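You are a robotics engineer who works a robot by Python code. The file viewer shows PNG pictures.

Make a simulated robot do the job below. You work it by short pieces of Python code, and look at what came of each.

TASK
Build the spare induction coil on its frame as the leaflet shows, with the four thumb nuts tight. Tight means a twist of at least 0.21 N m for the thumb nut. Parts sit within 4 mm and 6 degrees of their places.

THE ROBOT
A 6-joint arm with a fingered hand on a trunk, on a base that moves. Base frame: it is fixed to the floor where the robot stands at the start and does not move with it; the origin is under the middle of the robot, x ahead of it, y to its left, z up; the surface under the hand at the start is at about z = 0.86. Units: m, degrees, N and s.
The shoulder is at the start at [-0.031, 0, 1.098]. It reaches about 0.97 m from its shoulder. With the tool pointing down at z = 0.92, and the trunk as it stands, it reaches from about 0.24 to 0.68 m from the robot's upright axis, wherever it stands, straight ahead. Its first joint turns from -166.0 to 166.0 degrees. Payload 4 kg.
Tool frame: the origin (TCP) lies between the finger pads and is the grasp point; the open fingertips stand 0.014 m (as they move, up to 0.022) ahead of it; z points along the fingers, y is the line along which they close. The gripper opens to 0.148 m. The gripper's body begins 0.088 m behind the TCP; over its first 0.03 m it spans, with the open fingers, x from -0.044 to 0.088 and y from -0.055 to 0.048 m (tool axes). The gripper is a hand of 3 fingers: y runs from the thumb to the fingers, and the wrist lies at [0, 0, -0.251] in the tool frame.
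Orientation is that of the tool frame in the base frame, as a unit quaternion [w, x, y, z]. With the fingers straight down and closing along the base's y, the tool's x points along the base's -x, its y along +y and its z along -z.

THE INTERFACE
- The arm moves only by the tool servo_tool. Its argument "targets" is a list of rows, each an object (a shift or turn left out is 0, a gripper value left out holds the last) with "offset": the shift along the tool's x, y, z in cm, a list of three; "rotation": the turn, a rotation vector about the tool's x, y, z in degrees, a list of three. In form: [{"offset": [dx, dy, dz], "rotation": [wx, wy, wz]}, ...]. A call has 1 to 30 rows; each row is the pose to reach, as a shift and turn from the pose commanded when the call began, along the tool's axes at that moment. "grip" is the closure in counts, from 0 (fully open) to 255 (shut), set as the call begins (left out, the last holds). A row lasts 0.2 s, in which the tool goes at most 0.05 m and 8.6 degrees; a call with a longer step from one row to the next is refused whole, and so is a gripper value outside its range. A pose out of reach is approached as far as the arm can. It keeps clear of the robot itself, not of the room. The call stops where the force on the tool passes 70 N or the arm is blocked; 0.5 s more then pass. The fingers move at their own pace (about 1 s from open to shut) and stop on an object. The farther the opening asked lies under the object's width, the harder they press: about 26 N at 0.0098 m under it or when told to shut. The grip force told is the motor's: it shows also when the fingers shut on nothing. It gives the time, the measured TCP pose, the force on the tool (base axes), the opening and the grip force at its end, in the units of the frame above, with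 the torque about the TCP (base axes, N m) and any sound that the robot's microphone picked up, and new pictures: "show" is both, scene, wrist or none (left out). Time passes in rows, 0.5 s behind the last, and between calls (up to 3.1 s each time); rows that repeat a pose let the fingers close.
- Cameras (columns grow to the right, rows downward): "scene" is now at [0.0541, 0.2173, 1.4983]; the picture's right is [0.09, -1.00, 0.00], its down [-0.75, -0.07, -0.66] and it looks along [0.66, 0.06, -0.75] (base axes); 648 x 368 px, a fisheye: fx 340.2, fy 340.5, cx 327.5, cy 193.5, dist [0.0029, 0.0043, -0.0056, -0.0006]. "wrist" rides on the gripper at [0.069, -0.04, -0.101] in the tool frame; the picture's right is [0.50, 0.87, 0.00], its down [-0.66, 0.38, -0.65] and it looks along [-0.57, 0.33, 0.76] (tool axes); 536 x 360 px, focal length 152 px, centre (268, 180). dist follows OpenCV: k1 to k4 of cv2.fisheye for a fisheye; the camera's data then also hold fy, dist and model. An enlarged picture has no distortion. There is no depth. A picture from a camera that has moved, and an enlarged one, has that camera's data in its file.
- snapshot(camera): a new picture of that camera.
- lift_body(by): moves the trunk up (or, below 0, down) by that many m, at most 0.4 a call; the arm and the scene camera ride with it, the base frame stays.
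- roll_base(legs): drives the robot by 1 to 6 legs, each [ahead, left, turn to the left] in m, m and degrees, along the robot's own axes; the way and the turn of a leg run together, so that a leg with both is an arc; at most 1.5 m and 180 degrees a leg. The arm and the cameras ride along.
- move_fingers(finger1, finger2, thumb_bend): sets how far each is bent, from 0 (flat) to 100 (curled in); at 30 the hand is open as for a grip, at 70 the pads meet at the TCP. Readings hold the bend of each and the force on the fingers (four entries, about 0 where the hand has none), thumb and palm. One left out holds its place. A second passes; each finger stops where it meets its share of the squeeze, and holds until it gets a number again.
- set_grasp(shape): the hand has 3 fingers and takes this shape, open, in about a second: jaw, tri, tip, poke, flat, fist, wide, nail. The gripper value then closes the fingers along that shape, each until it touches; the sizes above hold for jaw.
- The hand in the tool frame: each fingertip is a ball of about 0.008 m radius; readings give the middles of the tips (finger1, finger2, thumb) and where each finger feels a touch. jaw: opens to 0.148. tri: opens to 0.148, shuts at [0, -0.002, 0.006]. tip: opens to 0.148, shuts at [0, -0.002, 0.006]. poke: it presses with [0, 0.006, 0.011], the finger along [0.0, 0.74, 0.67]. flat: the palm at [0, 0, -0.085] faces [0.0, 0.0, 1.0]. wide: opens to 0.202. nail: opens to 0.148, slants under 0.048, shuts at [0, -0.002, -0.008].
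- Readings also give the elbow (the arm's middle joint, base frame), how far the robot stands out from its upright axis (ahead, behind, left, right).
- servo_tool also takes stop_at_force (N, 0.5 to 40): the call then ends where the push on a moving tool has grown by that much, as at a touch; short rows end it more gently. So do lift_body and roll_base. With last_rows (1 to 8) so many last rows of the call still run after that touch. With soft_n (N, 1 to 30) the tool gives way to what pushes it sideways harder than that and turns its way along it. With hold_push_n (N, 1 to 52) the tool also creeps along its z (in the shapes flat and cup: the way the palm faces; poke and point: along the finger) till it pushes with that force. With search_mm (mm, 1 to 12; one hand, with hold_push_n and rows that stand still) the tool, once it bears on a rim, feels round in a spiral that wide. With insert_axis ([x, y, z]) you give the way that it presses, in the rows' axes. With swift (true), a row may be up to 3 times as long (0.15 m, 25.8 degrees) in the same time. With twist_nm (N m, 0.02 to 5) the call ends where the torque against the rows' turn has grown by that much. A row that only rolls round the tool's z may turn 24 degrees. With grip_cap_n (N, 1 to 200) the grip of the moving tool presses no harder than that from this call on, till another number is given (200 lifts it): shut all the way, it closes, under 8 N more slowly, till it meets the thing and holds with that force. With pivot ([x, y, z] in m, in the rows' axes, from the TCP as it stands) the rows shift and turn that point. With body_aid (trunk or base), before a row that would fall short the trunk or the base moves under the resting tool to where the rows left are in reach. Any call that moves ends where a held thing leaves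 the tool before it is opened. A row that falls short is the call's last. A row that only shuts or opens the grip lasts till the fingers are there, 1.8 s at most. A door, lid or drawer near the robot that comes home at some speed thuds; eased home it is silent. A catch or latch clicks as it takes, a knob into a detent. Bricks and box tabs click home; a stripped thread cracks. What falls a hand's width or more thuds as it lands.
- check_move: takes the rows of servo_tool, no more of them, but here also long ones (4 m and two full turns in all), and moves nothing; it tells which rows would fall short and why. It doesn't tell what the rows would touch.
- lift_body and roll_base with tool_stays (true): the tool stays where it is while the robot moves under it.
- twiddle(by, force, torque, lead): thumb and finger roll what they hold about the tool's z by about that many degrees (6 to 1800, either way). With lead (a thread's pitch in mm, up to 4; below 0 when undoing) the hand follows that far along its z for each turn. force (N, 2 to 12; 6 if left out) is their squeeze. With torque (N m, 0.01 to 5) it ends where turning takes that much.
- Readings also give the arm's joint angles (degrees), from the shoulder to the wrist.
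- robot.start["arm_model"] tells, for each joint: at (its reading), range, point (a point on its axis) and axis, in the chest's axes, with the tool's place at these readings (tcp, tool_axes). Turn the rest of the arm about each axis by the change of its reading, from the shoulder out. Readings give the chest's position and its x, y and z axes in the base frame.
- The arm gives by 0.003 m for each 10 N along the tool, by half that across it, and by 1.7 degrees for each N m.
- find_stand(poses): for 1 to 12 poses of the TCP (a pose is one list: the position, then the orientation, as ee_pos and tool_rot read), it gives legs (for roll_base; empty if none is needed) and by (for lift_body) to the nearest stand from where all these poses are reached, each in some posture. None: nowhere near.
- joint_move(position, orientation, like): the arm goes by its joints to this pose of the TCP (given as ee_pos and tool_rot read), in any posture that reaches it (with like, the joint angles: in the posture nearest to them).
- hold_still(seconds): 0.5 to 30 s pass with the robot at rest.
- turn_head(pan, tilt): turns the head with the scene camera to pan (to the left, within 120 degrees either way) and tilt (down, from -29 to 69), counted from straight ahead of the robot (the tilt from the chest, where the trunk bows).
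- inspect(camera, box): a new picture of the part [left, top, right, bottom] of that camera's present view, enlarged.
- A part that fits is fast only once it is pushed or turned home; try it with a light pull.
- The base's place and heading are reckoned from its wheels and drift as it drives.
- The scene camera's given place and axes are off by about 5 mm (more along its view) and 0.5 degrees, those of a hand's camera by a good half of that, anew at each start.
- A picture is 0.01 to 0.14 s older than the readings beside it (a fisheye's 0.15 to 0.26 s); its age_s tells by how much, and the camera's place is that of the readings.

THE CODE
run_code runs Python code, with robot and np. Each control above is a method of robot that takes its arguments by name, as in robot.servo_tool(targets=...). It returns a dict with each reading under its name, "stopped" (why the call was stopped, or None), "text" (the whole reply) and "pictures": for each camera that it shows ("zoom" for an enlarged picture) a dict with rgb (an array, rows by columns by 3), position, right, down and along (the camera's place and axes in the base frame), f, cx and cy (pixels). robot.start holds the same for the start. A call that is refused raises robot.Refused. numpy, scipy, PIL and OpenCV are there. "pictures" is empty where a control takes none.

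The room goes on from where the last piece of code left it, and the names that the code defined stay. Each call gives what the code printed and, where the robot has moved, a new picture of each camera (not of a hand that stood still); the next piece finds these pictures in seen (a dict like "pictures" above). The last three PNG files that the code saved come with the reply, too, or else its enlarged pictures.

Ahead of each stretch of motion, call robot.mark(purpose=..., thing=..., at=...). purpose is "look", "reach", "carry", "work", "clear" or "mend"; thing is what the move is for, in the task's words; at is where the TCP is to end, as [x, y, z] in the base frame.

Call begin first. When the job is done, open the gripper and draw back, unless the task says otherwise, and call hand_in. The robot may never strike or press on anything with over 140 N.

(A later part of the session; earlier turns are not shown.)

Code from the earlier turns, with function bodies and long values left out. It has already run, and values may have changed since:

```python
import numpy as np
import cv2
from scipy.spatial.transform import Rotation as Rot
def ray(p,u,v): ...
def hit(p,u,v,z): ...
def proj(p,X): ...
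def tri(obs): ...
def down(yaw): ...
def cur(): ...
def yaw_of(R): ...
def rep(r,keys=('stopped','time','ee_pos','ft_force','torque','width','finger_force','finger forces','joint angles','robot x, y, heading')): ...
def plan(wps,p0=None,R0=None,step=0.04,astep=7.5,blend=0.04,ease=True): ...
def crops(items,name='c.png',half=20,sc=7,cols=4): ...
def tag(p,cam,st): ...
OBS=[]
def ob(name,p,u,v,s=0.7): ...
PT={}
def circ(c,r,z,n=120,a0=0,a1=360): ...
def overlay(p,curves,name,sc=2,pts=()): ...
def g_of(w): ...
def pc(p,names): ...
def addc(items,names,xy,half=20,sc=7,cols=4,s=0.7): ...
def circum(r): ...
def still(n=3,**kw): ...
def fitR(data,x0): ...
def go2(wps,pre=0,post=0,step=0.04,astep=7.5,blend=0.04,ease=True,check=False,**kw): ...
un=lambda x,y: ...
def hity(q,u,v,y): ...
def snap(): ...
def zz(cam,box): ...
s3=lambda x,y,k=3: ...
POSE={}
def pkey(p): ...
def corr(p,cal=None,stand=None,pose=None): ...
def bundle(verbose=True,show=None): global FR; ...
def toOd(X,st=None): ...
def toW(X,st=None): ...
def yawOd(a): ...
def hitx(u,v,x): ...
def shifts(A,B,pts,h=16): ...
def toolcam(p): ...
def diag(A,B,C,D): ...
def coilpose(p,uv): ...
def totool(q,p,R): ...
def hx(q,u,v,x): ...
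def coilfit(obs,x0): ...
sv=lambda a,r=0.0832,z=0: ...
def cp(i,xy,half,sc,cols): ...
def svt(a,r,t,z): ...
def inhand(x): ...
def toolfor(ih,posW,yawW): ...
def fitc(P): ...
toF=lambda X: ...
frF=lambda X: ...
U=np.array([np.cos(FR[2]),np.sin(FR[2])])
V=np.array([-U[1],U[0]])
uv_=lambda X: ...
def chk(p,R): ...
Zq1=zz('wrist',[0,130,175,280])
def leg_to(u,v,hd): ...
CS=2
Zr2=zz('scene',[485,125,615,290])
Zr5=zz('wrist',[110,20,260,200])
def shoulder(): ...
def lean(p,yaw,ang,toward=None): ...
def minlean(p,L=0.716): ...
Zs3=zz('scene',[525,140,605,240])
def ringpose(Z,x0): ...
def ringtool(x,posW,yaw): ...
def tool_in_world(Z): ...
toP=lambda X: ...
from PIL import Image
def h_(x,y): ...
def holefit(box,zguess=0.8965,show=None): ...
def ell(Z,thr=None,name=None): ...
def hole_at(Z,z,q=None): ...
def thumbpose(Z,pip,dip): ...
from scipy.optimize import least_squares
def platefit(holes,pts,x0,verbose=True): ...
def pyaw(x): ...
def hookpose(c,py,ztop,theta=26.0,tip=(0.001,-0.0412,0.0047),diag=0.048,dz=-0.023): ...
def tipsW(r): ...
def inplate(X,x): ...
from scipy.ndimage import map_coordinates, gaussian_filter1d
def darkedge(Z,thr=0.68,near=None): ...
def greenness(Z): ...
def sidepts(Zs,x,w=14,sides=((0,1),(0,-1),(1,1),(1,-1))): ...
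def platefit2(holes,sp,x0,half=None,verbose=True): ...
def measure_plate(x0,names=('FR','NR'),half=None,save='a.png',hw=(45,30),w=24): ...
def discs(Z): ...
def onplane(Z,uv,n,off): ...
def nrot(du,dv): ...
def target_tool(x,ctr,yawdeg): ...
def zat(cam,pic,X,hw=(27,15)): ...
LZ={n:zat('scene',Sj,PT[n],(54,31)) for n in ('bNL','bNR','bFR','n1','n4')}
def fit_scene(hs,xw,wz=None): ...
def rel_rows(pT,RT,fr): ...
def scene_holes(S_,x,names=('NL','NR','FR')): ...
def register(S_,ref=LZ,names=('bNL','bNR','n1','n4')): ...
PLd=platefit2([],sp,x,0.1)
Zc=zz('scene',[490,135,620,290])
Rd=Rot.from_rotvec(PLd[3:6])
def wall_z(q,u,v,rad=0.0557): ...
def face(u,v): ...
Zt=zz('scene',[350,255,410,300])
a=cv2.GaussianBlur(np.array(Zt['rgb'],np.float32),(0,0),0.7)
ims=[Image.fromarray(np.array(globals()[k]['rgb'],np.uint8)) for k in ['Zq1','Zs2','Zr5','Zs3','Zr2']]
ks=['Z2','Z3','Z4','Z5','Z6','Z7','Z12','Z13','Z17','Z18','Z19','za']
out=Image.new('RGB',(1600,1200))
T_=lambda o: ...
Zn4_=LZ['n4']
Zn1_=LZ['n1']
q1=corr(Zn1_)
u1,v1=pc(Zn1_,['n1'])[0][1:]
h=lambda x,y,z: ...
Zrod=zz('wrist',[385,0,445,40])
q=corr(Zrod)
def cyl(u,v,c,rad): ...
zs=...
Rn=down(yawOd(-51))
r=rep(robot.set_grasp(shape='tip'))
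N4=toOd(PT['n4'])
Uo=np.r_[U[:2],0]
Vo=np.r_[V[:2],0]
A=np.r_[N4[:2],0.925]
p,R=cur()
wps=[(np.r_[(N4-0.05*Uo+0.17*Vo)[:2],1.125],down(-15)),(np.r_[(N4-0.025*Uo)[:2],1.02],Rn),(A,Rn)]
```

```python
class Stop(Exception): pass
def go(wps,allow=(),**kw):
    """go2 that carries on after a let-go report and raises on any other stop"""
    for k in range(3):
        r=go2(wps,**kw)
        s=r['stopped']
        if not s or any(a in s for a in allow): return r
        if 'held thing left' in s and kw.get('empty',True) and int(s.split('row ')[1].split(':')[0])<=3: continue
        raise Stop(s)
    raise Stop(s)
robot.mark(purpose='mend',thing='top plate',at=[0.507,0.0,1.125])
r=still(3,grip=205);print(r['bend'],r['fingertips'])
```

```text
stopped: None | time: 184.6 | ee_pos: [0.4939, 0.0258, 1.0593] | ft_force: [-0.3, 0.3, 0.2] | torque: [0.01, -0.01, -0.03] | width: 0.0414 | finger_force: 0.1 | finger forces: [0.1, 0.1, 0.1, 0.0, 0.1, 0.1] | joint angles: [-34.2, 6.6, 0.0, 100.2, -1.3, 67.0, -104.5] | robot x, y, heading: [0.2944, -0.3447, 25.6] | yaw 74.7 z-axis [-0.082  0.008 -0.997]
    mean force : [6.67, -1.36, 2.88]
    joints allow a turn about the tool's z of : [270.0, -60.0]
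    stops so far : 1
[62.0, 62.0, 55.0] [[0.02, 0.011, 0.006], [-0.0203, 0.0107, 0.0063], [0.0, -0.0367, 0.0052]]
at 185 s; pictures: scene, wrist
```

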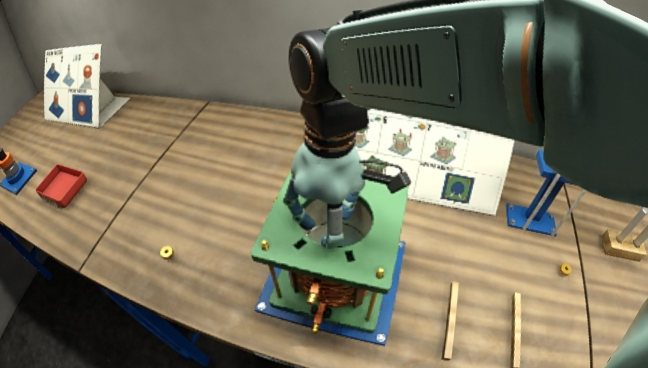

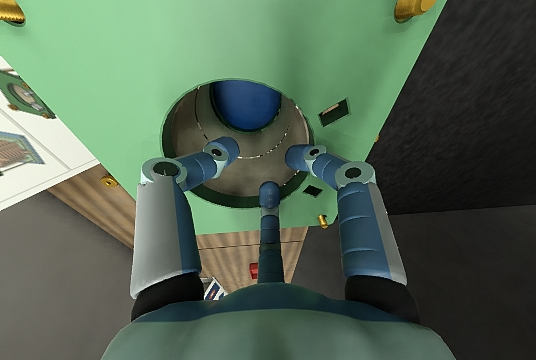

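```python
def go(wps,allow=(),**kw):
    r=go2(wps,**kw);s=r['stopped']
    if s and not any(a in s for a in allow): raise Stop(s)
    return r
p,R=cur()
robot.mark(purpose='reach',thing='thumb nut',at=[float(N4[0]),float(N4[1]),0.879])
wps=[(p+[0.008,-0.002,0.065],down(70)),(np.r_[(N4-0.06*Uo+0.17*Vo)[:2],1.125],down(-15)),(np.r_[(N4-0.025*Uo)[:2],1.01],Rn),(A,Rn)]
for P_,R_ in plan(wps,blend=0.03)[:8]: print(np.round(uv_(toW(P_)),3),round(P_[2],3),end=' | ')
r=go(wps,blend=0.03);print(r['bend'],r['fingertips'])
Sn,Wn=snap()
```

```text
[ 0.484 -0.103  1.079] 1.079 | [ 0.49  -0.112  1.117] 1.117 | [ 0.498 -0.142  1.124] 1.124 | [ 0.505 -0.172  1.124] 1.124 | [ 0.512 -0.204  1.124] 1.124 | [ 0.519 -0.235  1.125] 1.125 | [ 0.526 -0.266  1.125] 1.125 | [ 0.533 -0.298  1.125] 1.125 | stopped: None | time: 189.5 | ee_pos: [0.7782, -0.4433, 0.925] | ft_force: [-0.5, 0.0, -0.3] | torque: [-0.03, 0.01, 0.01] | width: 0.0299 | finger_force: 0.0 | finger forces: [0.0, 0.1, 0.0, 0.0, 0.0, 0.0] | joint angles: [36.3, 24.3, 0.0, 96.9, 7.6, 51.3, -53.8] | robot x, y, heading: [0.2944, -0.3447, 25.6] | yaw -51.3 z-axis [-0.004  0.002 -1.   ]
    joints allow a turn about the tool's z of : [220.0, -120.0]
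    stops so far : 1
[62.0, 62.0, 62.0] [[0.0196, 0.0106, 0.0058], [-0.0196, 0.0106, 0.0063], [0.0005, -0.0223, 0.0061]]
at 190 s; pictures: scene, wrist
```

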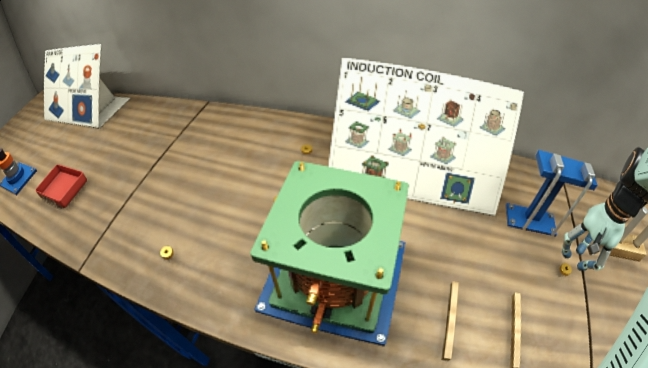

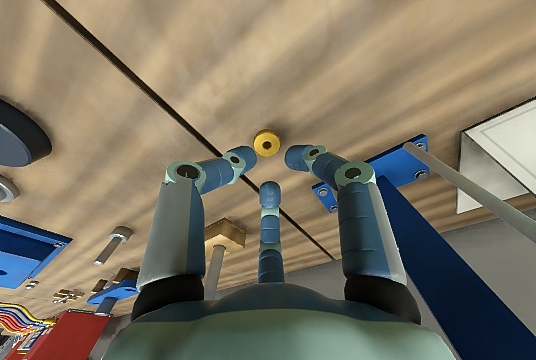

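```python
Zq=zz('wrist',[240,124,296,162]);Image.fromarray(Zq['rgb']).resize((1072,720),Image.LANCZOS).save('a.png')
Zs=zz('scene',[545,235,615,290]);Image.fromarray(Zs['rgb']).resize((1296,1296),Image.LANCZOS).save('b.png')
Zt=zz('scene',[245,150,420,300]);Image.fromarray(Zt['rgb']).resize((1296,1296),Image.LANCZOS).save('c.png')
```

```text
at 190 s; pictures: a.png, b.png, c.png
```

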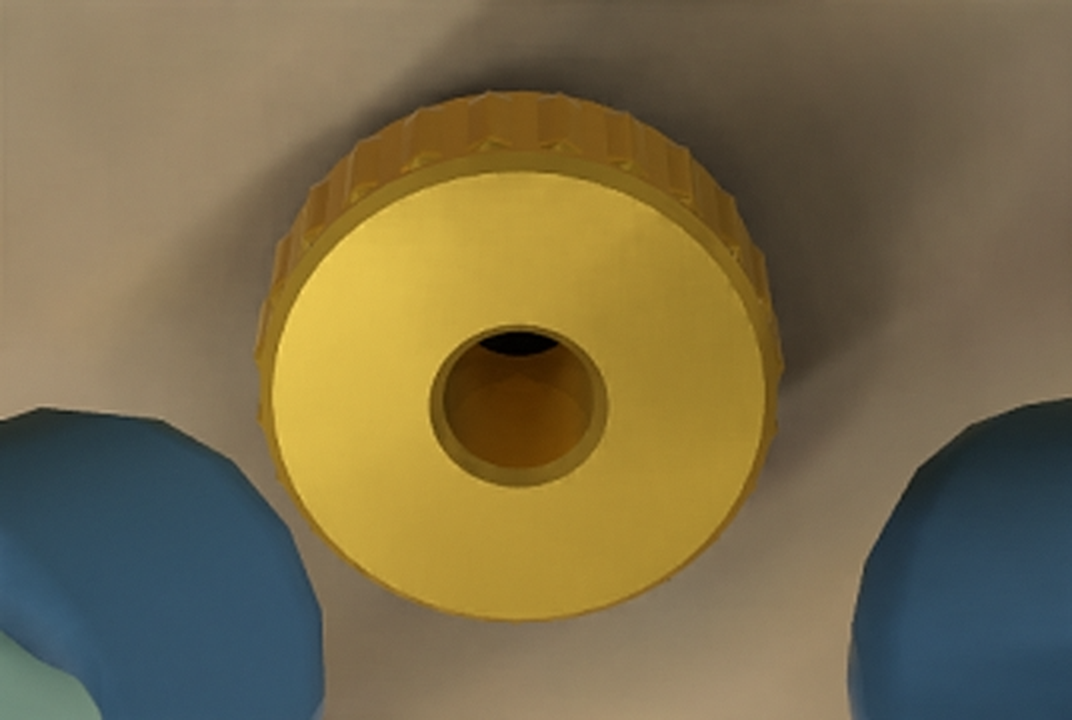

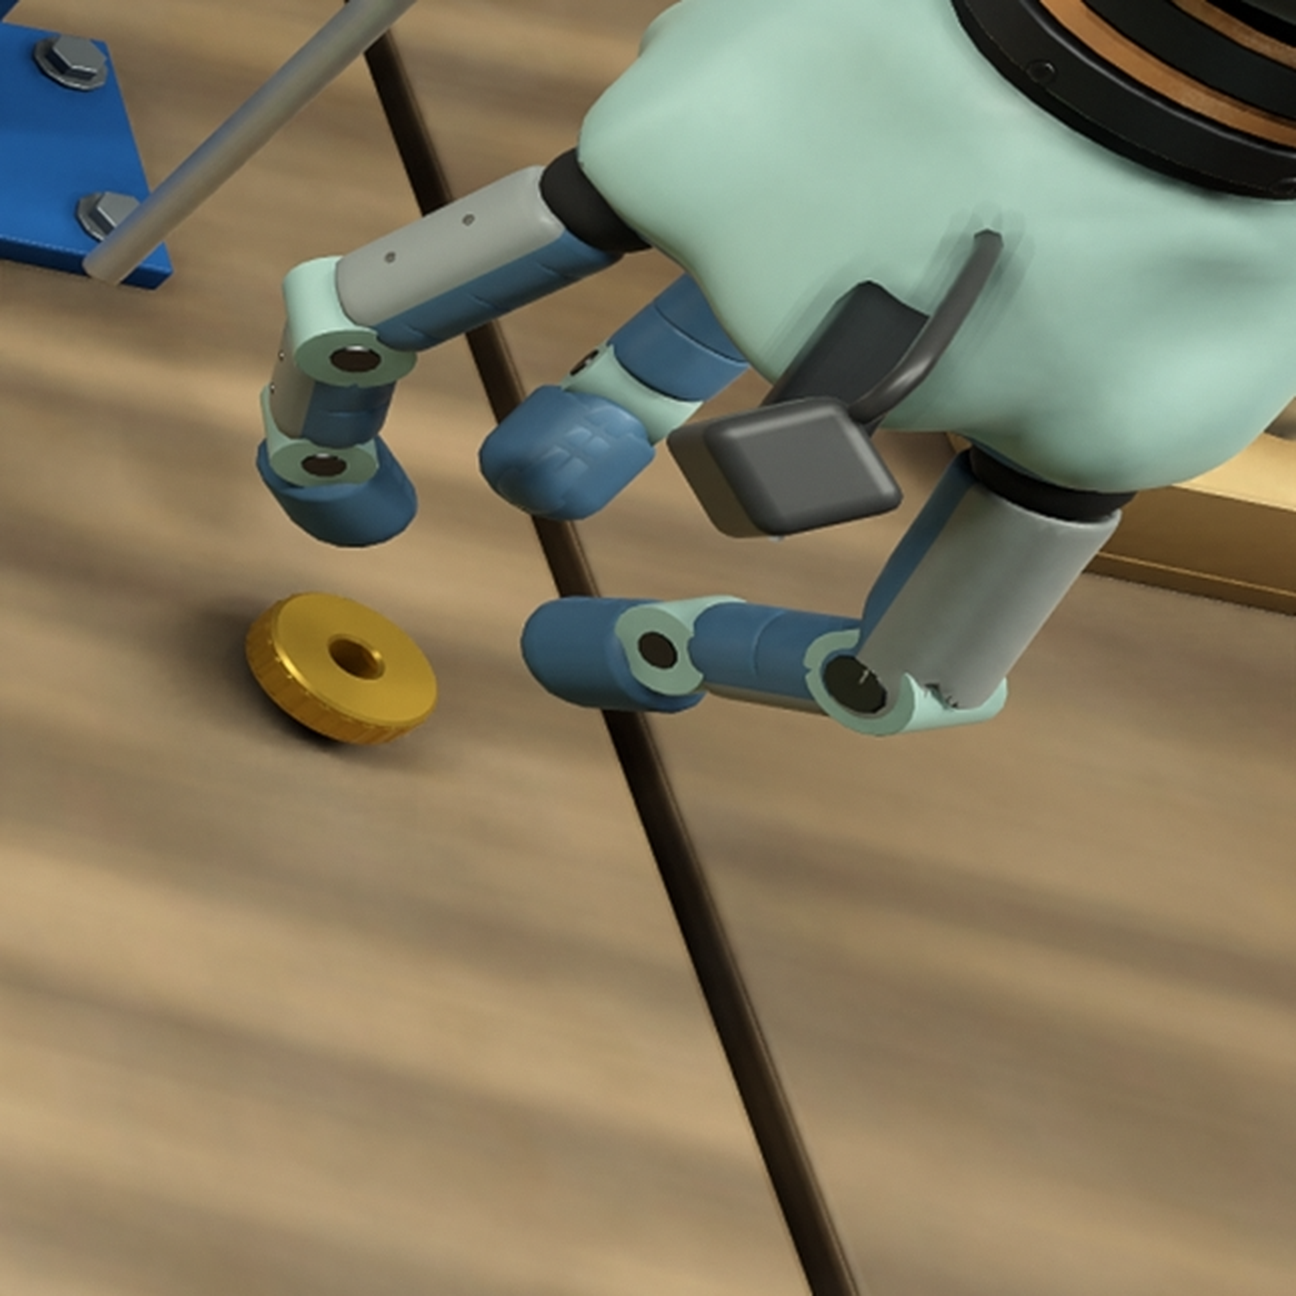

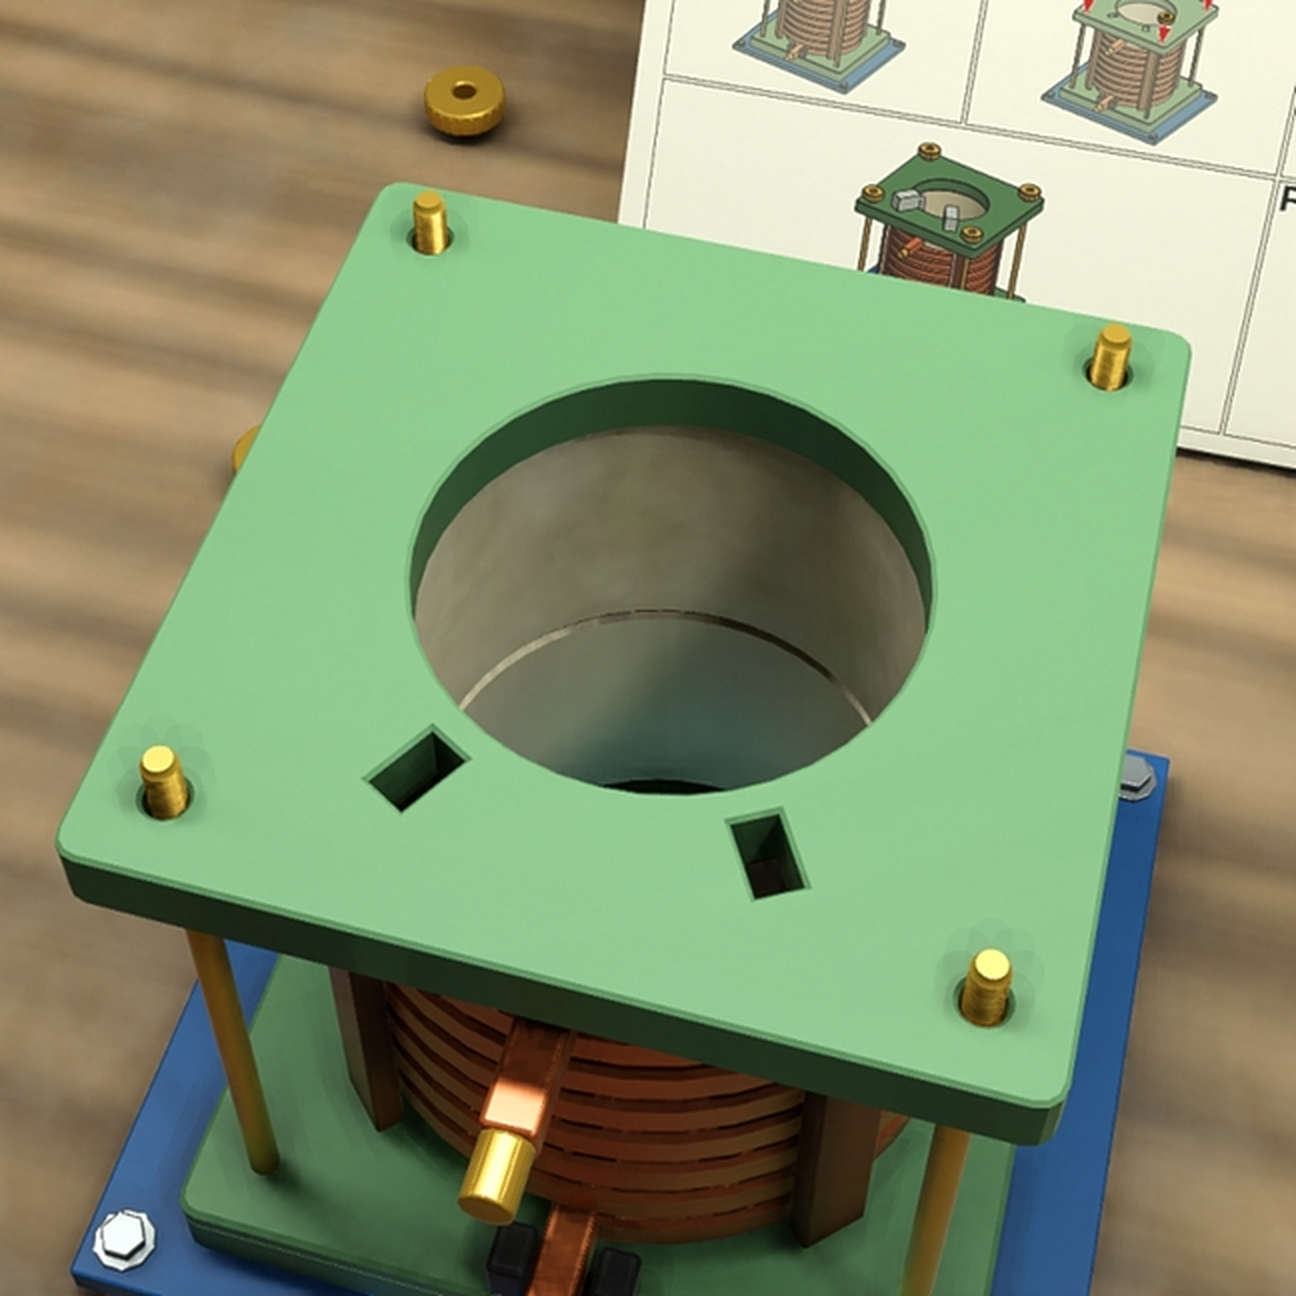

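```python
ob('n4',Zq,519/2-.25,405/2-.25,0.7);ob('n4',Zs,356/2-.25,657/2-.25,0.8)
bundle(show=['n4'])
q=corr(Zq);zt=PT['n4'][2]
def cfit(P):
    P=np.array(P)[:,:2];A=np.c_[2*P,np.ones(len(P))];s=np.linalg.lstsq(A,(P**2).sum(1),rcond=None)[0];return s[:2],np.sqrt(s[2]+s[0]**2+s[1]**2)
H2=lambda pts,z:[hit(q,x/2-.25,y/2-.25,z) for x,y in pts]
c,rf=cfit(H2([(272,398),(519,171),(766,398),(519,618),(345,237),(692,237)],zt));print('top face',c,rf)
print('chamfer of hole',cfit(H2([(430,405),(519,323),(608,405),(519,487)],zt)))
print('hole',cfit(H2([(443,400),(519,331),(594,400),(519,468)],zt-0.0008)))
print('rim',cfit(H2([(257,370),(783,370),(519,150),(519,622)],zt-0.001)))
def vz(u,v,c,rad,far=False):
    o=q['position'].copy();o[:2]-=c[:2];d=ray(q,u/2-.25,v/2-.25);a=d[:2]@d[:2];b=o[:2]@d[:2];cc=o[:2]@o[:2]-rad**2
    t=(-b+(1 if far else -1)*np.sqrt(max(b*b-a*cc,0)))/a;return o[2]+d[2]*t-zt
print('rim bottom',vz(519,92,c,0.015),'bore bottom',vz(519,355,c,0.0044,True))
t=toolcam(Zq);p,R=cur();print('nut top in tool',R.inv().apply(toOd(np.r_[c,zt])-p)*1e3)
```

```text
cal {'scene': (array([ 0.07, -0.5 , -0.11]), array([ 3.3,  4. , -1.7])), 'wrist': (array([ 0.04,  0.13, -0.03]), array([-1.9,  0.5, -1.5]))}
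frame [0.5173 0.0266 0.2734 0.1038 0.114  0.8776 0.082  0.0819 1.0765 0.8934] 15.67
stands {0: (array([0., 0.]), np.float64(0.0)), 1: (array([-0.0001, -0.0028]), np.float64(0.16)), 2: (array([-0.0019,  0.0042]), np.float64(0.2))}
n4 [ 0.7766 -0.4377  0.8794] [0.0012 0.001  0.0021]
rms 0.49 [(25, 'tNL', array([-2.8,  1.1])), (81, 'n2', array([1. , 2.7]))]
top face [ 0.7767 -0.4378] 0.014172489713046686
chamfer of hole (array([ 0.7767, -0.4378]), np.float64(0.00516899832679653))
hole (array([ 0.7767, -0.4378]), np.float64(0.0043648886437995076))
rim (array([ 0.7768, -0.4377]), np.float64(0.015116123287567522))
rim bottom -0.008836240362493086 bore bottom -0.015138081894525035
nut top in tool [-0.5952 -1.6482 45.618 ]
at 190 s; pictures: none, as the robot has not moved
```

```python
p,R=cur()
G=p+R.apply([-0.0015,-0.0005,0]);G[2]=0.8795
r=go([(G,down(yaw_of(R)))],step=0.014,grip=178);print(r['bend'],r['fingertips'])
r=still(1,grip=255,grip_cap_n=10);print(r['bend'],r['fingertips'])
Zq=zz('wrist',[215,130,320,200]);Image.fromarray(Zq['rgb']).resize((1072,720),Image.LANCZOS).save('a.png')
```

```text
stopped: None | time: 190.8 | ee_pos: [0.7775, -0.4455, 0.8794] | ft_force: [0.5, -0.8, -0.5] | torque: [-0.02, 0.04, -0.01] | width: 0.0452 | finger_force: 0.0 | finger forces: [0.0, 0.0, 0.0, 0.0, 0.0, 0.1] | joint angles: [35.9, 28.5, 0.0, 98.7, 7.9, 45.0, -54.2] | robot x, y, heading: [0.2944, -0.3447, 25.6] | yaw -51.2 z-axis [ 0.003  0.001 -1.   ]
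    joints allow a turn about the tool's z of : [220.0, -110.0]
    stops so far : 1
[58.0, 58.0, 58.0] [[0.0258, 0.0145, 0.006], [-0.0255, 0.015, 0.0059], [0.0008, -0.0299, 0.0062]]
stopped: None | time: 192.1 | ee_pos: [0.7771, -0.4465, 0.8807] | ft_force: [-1.1, 0.2, 0.1] | torque: [-0.02, 0.0, -0.03] | width: 0.0246 | finger_force: 6.9 | finger forces: [2.6, 2.1, 0.0, 0.1, 2.8, 0.1] | joint angles: [35.9, 28.4, 0.0, 98.7, 7.8, 45.0, -54.2] | robot x, y, heading: [0.2945, -0.3447, 25.6] | yaw -51.2 z-axis [ 0.004 -0.002 -1.   ]
    mean force : [-0.02, 0.19, 0.17]
    touch : [[0.0136, 0.0065, 0.006], [-0.0123, 0.005, 0.0054], [-0.0002, -0.0155, 0.0056]]
    joints allow a turn about the tool's z of : [220.0, -110.0]
    stops so far : 1
[63.0, 64.0, 63.0] [[0.0184, 0.0107, 0.0066], [-0.0163, 0.0104, 0.0057], [-0.0004, -0.0208, 0.0062]]
at 192 s; pictures: scene, wrist, a.png
```

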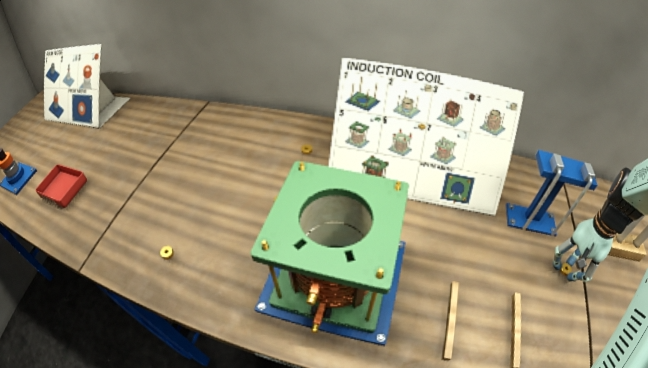

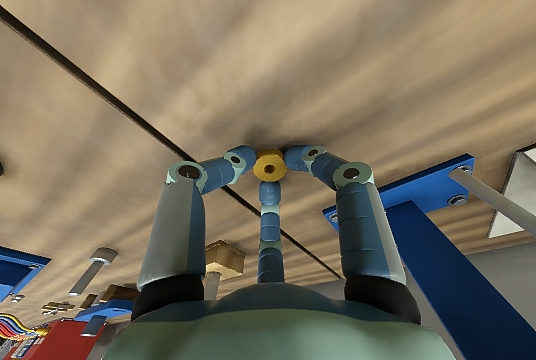

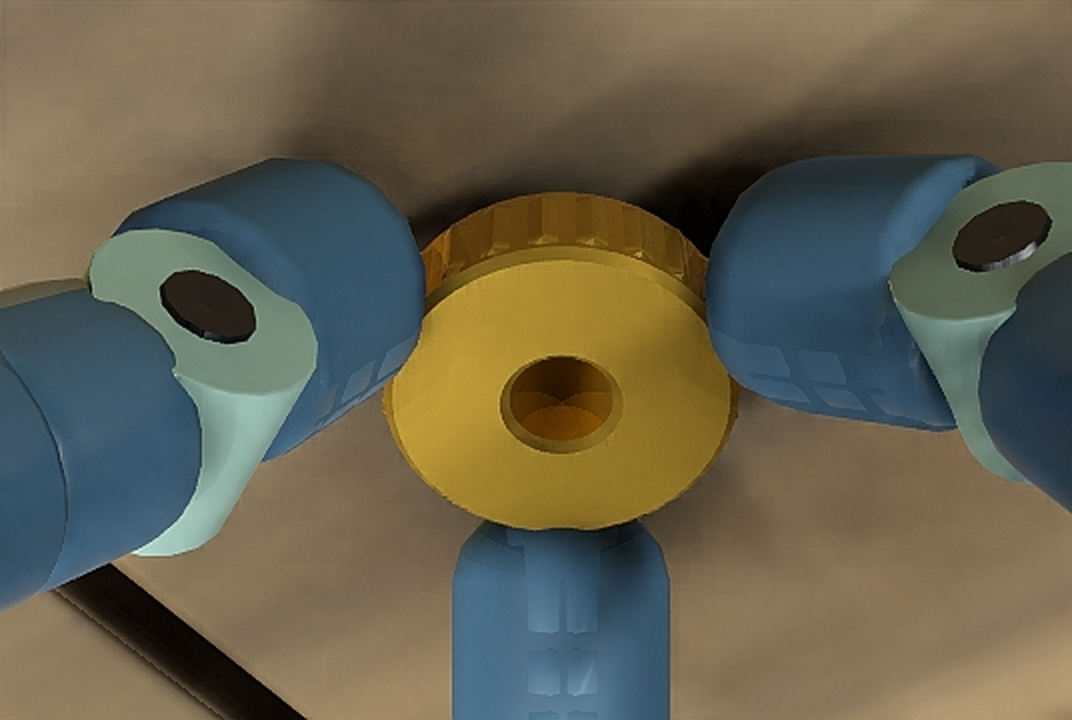

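```python
def nutfit(Z,q,x0,fix_n=False,save=None,w0=14):
    """x = centre of the top face (3), lean (2); in the frame of camera q. nsign: top face normal along -z (tool) or +z (world)"""
    a=cv2.GaussianBlur(np.array(Z['rgb'],np.float32),(0,0),0.9);H,Wd=a.shape[:2];x=np.array(x0,float)
    def curve(x,rad,ang):
        R=Rot.from_rotvec([x[3],x[4],0]);return R.apply(np.c_[rad*np.cos(ang),rad*np.sin(ang),0*ang])+x[:3]
    for w in (w0,5,3):
        obs=[]
        for rad,n in ((0.01417,72),(0.00517,36)):
            ang=np.linspace(0,2*np.pi,n,endpoint=False);uv=proj(q,curve(x,rad,ang));uo=proj(q,curve(x,rad+1e-4,ang));ut=proj(q,curve(x,rad,ang+0.01))
            for k in range(n):
                t=ut[k]-uv[k];nn=np.array([-t[1],t[0]])/np.linalg.norm(t);nn*=np.sign(nn@(uo[k]-uv[k]))*(1 if rad>0.01 else -1)   # points off the flat face
                s=np.arange(-w-5,w+2.1,0.5);pp=uv[k]+s[:,None]*nn
                if pp.min()<1 or pp[:,0].max()>Wd-2 or pp[:,1].max()>H-2: continue
                pr=np.c_[[map_coordinates(a[:,:,c],[pp[:,1],pp[:,0]],order=1) for c in range(3)]].T
                if not(pr[0,0]>1.5*pr[0,2]): continue
                d=np.linalg.norm(np.gradient(pr,axis=0),axis=1);d[:8]=0
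                pk=[i for i in range(9,len(d)-1) if d[i]>=d[i-1] and d[i]>d[i+1] and d[i]>max(1.6,0.3*d.max())]
                if not pk: continue
                i=pk[0];j=min(i+5,len(d)-1)
                if pr[j,2]>0.8*pr[j,0]: continue     # runs into a blue finger
                obs.append((rad,pp[i]+0.5*nn*0.5*(d[i-1]-d[i+1])/(d[i-1]-2*d[i]+d[i+1]-1e-9)))
        D=np.array([ray(q,*o[1]) for o in obs]);RR=np.array([o[0] for o in obs])
        def res(y):
            R=Rot.from_rotvec([y[3],y[4],0]);o=R.inv().apply(q['position']-y[:3]);d=R.inv().apply(D);P=o+d*(-o[2]/d[:,2])[:,None]
            return np.r_[(np.linalg.norm(P[:,:2],axis=1)-RR)*1e3,(y[3:5]-np.array(x0)[3:5])*(100 if fix_n else 0.3)]
        r=least_squares(res,x,loss='cauchy',f_scale=0.06,x_scale=[1,1,1,30,30]);x=r.x
    if save:
        im=cv2.resize(np.array(Z['rgb']),None,fx=2,fy=2,interpolation=cv2.INTER_CUBIC)
        for o in obs: cv2.circle(im,tuple(int(round(c)) for c in (o[1]+.5)*2-.5),2,(255,0,0),-1)
        for rad in (0.01417,0.00517):
            for uv in proj(q,curve(x,rad,np.linspace(0,6.28,120))): cv2.circle(im,tuple(int(round(c)) for c in (uv+.5)*2-.5),1,(0,255,255),-1)
        Image.fromarray(im).save(save)
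    print('nut top',(x[:3]*1e3).round(2),'lean deg',np.degrees(x[3:5]).round(1),'n',len(obs),'med',np.median(abs(r.fun)).round(3))
    return x
def nut_in_hand(save='a.png',guess=None):
    Z=zz('wrist',[232,142,304,190]);t=toolcam(Z)
    if guess is None:
        a=np.array(Z['rgb'],float);m=(a[:,:,0]>2*a[:,:,2])&(a[:,:,1]>0.68*a[:,:,0])&(a[:,:,0]>110);yy,xx=np.nonzero(m)
        X=hit(t,xx.mean(),yy.mean(),0.0005);guess=np.r_[X,0,0]
    return nutfit(Z,t,guess,save=save)
NT=nut_in_hand()
```

```text
nut top [ 1.55 -1.6   2.05] lean deg [-0.2  0.2] n 86 med 0.017
at 192 s; pictures: a.png
```

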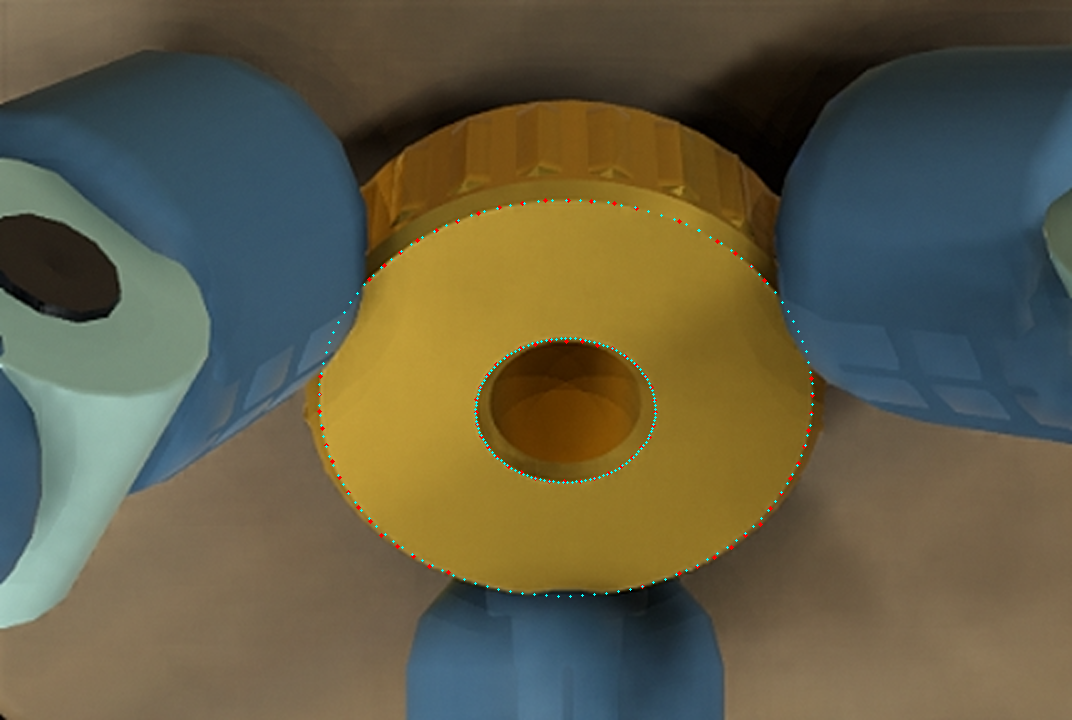

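```python
def rod_pose(n,yaw,NT,gap=0.032):
    R=down(yawOd(yaw));T=toOd(PT['t'+n]);P=T-R.apply([NT[0],NT[1],0]);P[2]=T[2]+NT[2]+0.016+gap;return P,R
pL,RL=rod_pose('NR',-51,NT)
p,R=cur()
robot.mark(purpose='carry',thing='thumb nut',at=[float(pL[0]),float(pL[1]),1.092])
w1=p+[0,0,0.04];w2=p-0.08*Uo+0.06*Vo;w2[2]=1.07;w3=pL-0.10*Vo+0.03*Uo+[0,0,0.015]
wps=[(w1,RL),(w2,RL),(w3,RL),(pL,RL)]
r=go(wps,blend=0.04);print(r['bend'],r['fingertips'])
NT=nut_in_hand(guess=NT)
So,Wo=snap()
Zr=zz('wrist',[232,118,304,166])
overlay(Zr,[circ(PT['tNR'],0.0031,PT['tNR'][2],40),circ(PT['tNR'],0.0058,1.0652,60)],'b.png',2)
```

```text
stopped: None | time: 196.0 | ee_pos: [0.4678, -0.0812, 1.125] | ft_force: [0.6, -1.1, -0.6] | torque: [-0.03, 0.01, 0.02] | width: 0.0247 | finger_force: 9.9 | finger forces: [8.6, 7.3, 0.0, 0.0, 9.7, 0.0] | joint angles: [-33.0, -13.0, 0.0, 112.5, -5.6, 72.3, 21.2] | robot x, y, heading: [0.2944, -0.3447, 25.6] | yaw -51.2 z-axis [ 0.001  0.002 -1.   ]
    touch : [[0.014, 0.0063, 0.0061], [-0.012, 0.0051, 0.0054], [0.0002, -0.0155, 0.0067]]
    joints allow a turn about the tool's z of : [150.0, -190.0]
    stops so far : 1
[64.0, 65.0, 63.0] [[0.0171, 0.0105, 0.0065], [-0.016, 0.009, 0.0058], [-0.0003, -0.0202, 0.0056]]
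nut top [ 1.32 -1.6   1.31] lean deg [-0.6 -0.5] n 76 med 0.014
at 196 s; pictures: scene, wrist, a.png, b.png
```

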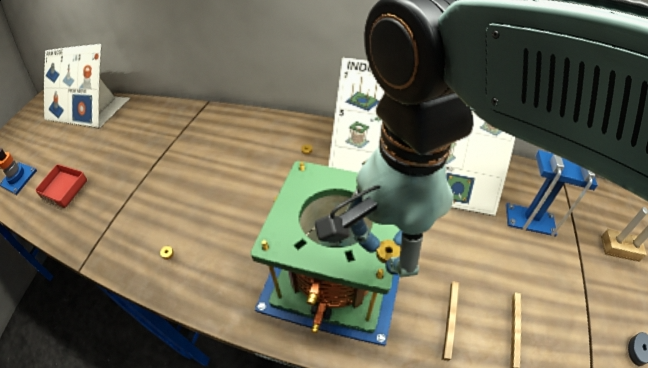

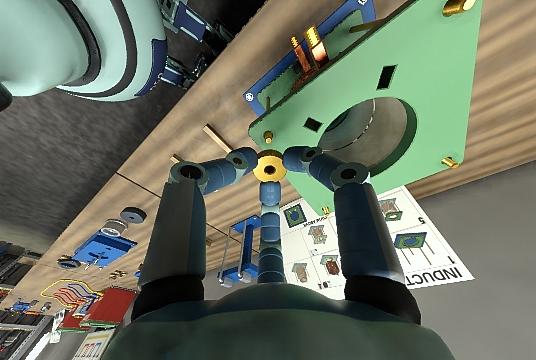

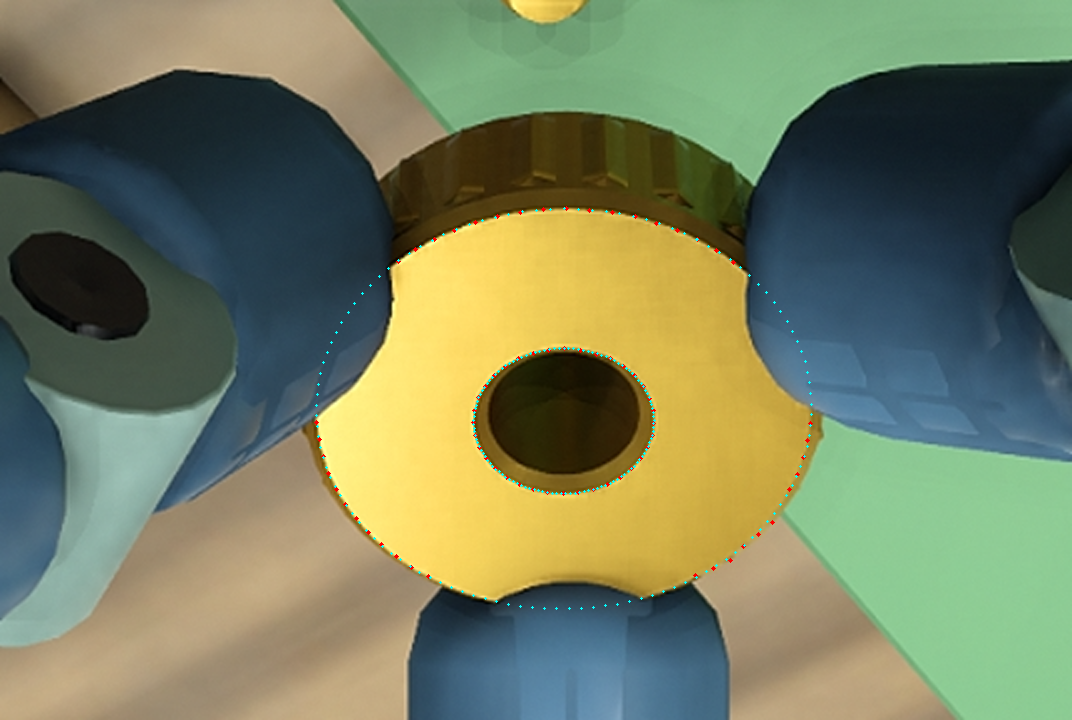

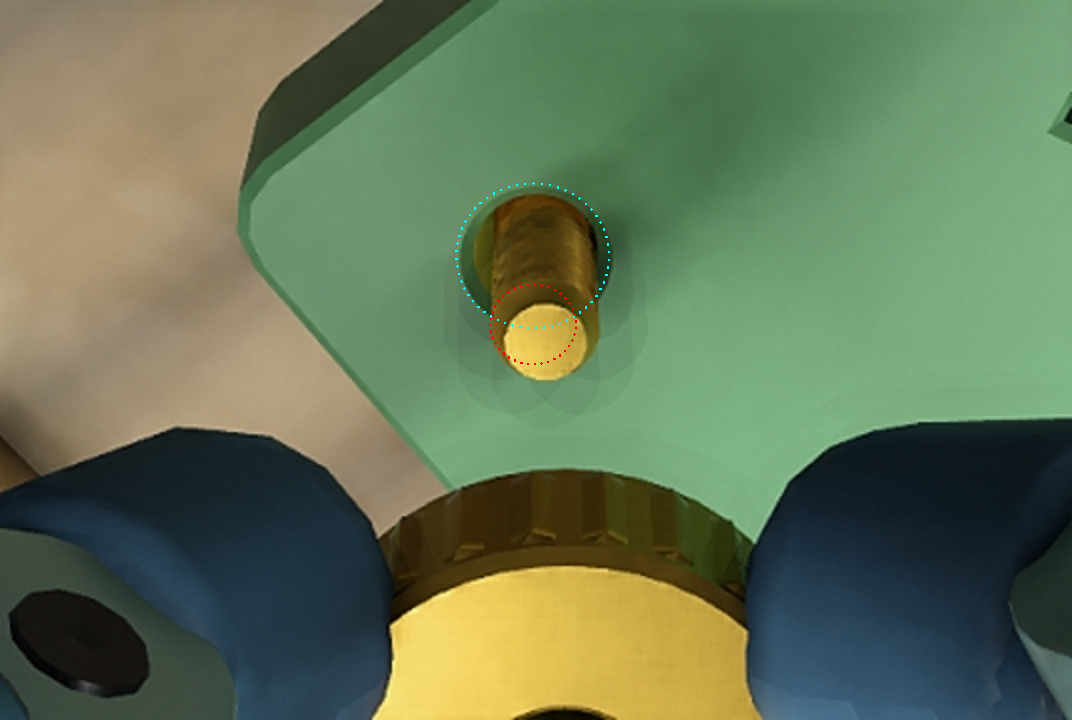

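```python
ZR={n:zat('wrist',Wo,PT[n],(36,24)) for n in ('tNL','tFL','tFR','bNR','bNL')}
its=[pc(ZR[n],[n])[0] for n in ZR]
crops(its,'c.png',half=50,sc=3,cols=5)
Zs=zz('scene',[350,225,430,290]);
overlay(Zs,[circ(PT['tNR'],0.0031,PT['tNR'][2],40)],'b.png',2)
```

```text
at 196 s; pictures: c.png, b.png
```

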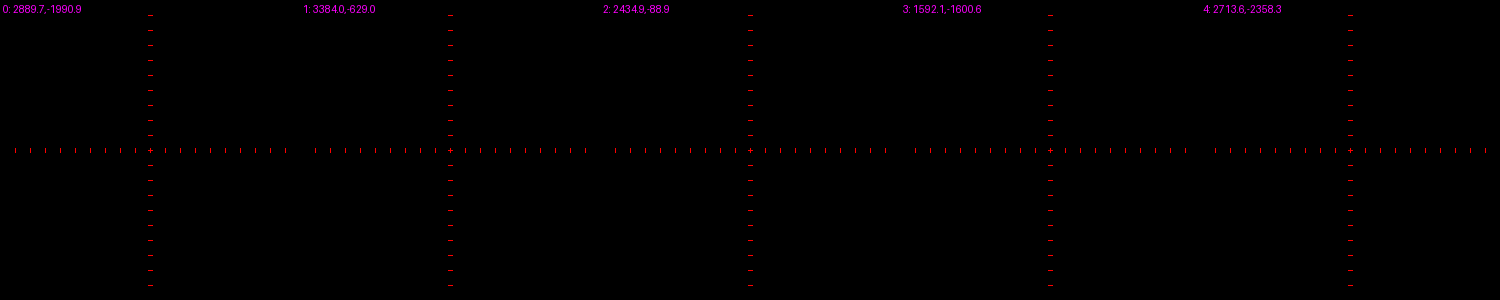

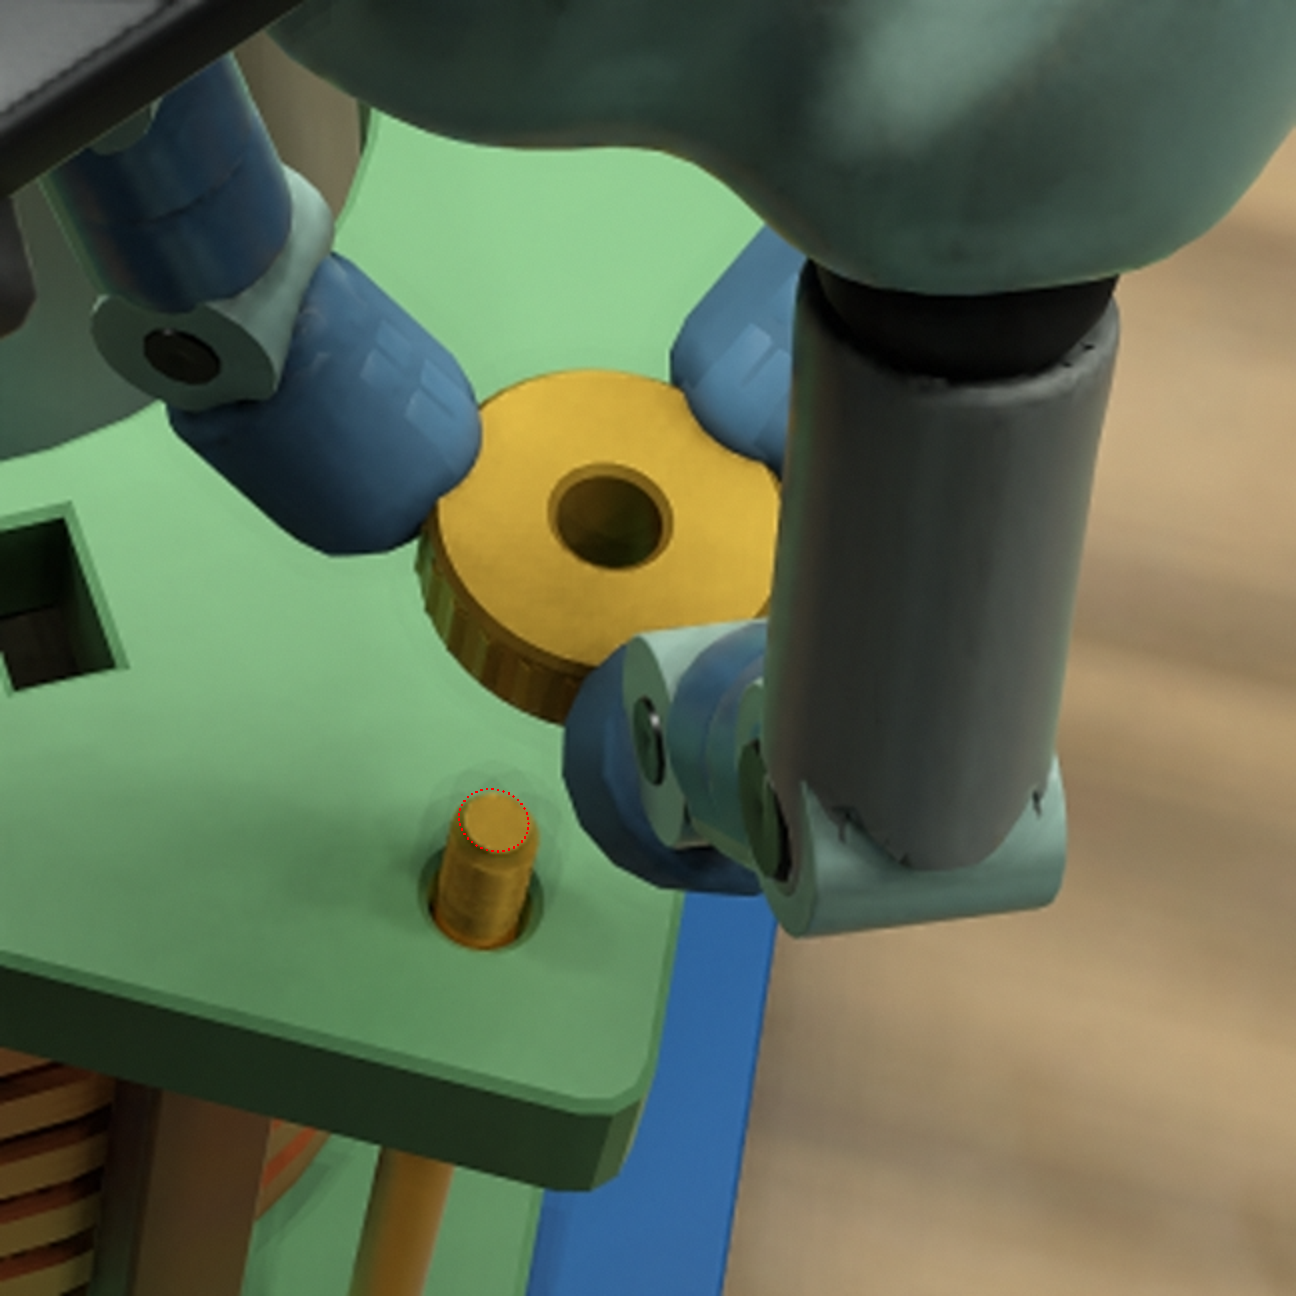

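```python
def snap():
    return tag(robot.snapshot(camera='scene')['pictures']['scene'],'scene',CS),tag(robot.snapshot(camera='wrist')['pictures']['wrist'],'wrist',CS)
So,Wo=snap()
ZR={n:zat('wrist',Wo,PT[n],(36,24)) for n in ('tNL','tFL','tFR','bNR','bNL')}
its=[pc(ZR[n],[n])[0] for n in ZR]
crops(its,'c.png',half=50,sc=3,cols=5)
```

```text
at 196 s; pictures: c.png
```

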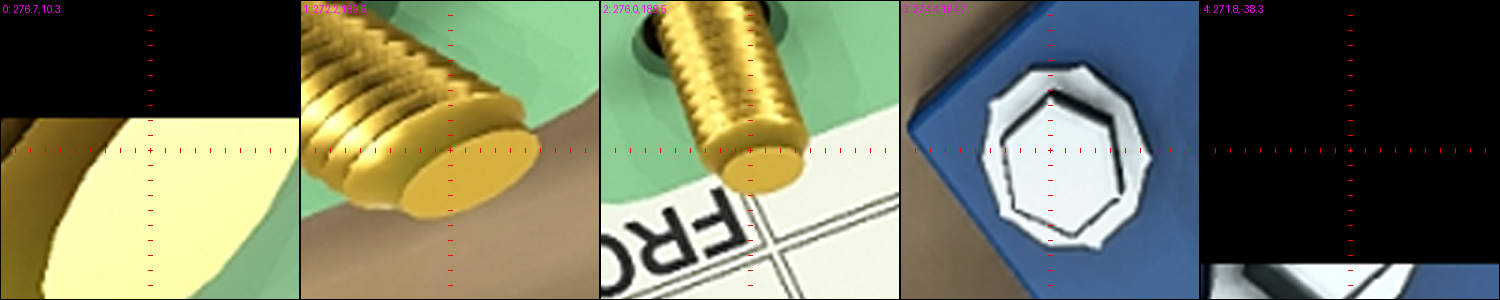

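```python
addc(its,list(ZR),[None,(470,173),(762,169),(1063,166),None],half=50,sc=3,cols=5)
ob('tNR',Zr,544/2-.25,342/2-.25,0.6)
def reg_pose(Z,obs,prior=(0.004,0.001)):
    """pose of one wrist picture from landmarks only; returns tool pose in the world"""
    k=corr(Z) and Z['_k'];po=dict(POSE)
    def res(y):
        po[k]=y;return np.r_[np.concatenate([(proj(corr(p,pose=po),PT[n] if isinstance(n,str) else n)[0]-[u,v])/p['f']/0.0006 for n,p,u,v in obs]),y[:3]/prior[0],y[3:]/prior[1]]
    r=least_squares(res,np.zeros(6),x_scale=0.001);POSE[k]=r.x;print('pose fix',np.degrees(r.x[:3]).round(2),(r.x[3:]*1e3).round(1),'res',r.fun[:2*len(obs)].round(1))
    return tool_in_world(Z)
o4=[o[:4] for o in OBS[-4:]];del OBS[-4:]
pw,Rw=reg_pose(Zr,o4)
rod=Rw.inv().apply(PT['tNR']-pw);ax=Rw.inv().apply([0,0,-1])
nb=NT[:3]+Rot.from_rotvec([NT[3],NT[4],0]).apply([0,0,0.016])
print('rod top in tool',(rod*1e3).round(2),'down in tool',np.degrees(ax[:2]).round(2),'nut bottom',(nb*1e3).round(2),'diff',((rod-nb)*1e3).round(2))
# cross-check by the head camera
qs=corr(Zs);d=ray(qs,610/2-.25,516/2-.25);Xn=pw+Rw.apply(NT[:3]);print('nut top off the head ray (mm)',(np.cross(d,np.cross(Xn-qs['position'],d))*1e3).round(2))
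```

```text
pose fix [ 0.07 -0.1  -0.03] [-0.5 -1.  -0.1] res [ 0.   0.3  0.2 -0.4 -0.3  0.2 -0.1 -0.2]
rod top in tool [ 3.96 -4.18 49.01] down in tool [ 0.11 -0.02] nut bottom [ 1.18 -1.44 17.31] diff [ 2.77 -2.74 31.7 ]
nut top off the head ray (mm) [-0.39  2.23  0.08]
at 196 s; pictures: none, as the robot has not moved
```

```python
qw=corr(Zr);uvn=proj(toolcam(Zr),NT[:3])[0]
X,e=tri([(qw,*uvn),(qs,610/2-.25,516/2-.25)]);print(X,np.array(e)*1e3,'wrist-only',Xn,'rod',PT['tNR'])
print('head cam at',qs['position'],'ray',d,' wrist ray',ray(qw,*uvn))
X2,e2=tri([(qw,544/2-.25,342/2-.25),(qs,496/2-.25,823/2-.25)]);print(X2,np.array(e2)*1e3)
xs=nutfit(Zs,qs,np.r_[Xn+[0,-0.002,0],0,0],save='a.png',w0=8)
print(pL,cur()[0],toOd(pw))
```

```text
[ 0.468  -0.0762  1.1186] [0.0331 0.0331] wrist-only [ 0.4641 -0.0747  1.1242] rod [ 0.4605 -0.0744  1.0765]
head cam at [ 0.2441 -0.1272  1.4686] ray [ 0.5349  0.122  -0.836 ]  wrist ray [ 0.5698 -0.2035 -0.7962]
[ 0.4609 -0.0745  1.0755] [0.0459 0.0459]
nut top [ 464.33  -77.02 1124.35] lean deg [-0.7 -0.8] n 66 med 0.018
[ 0.4644 -0.0804  1.1265] [ 0.4678 -0.0812  1.125 ] [ 0.4678 -0.0806  1.1255]
at 196 s; pictures: a.png
```

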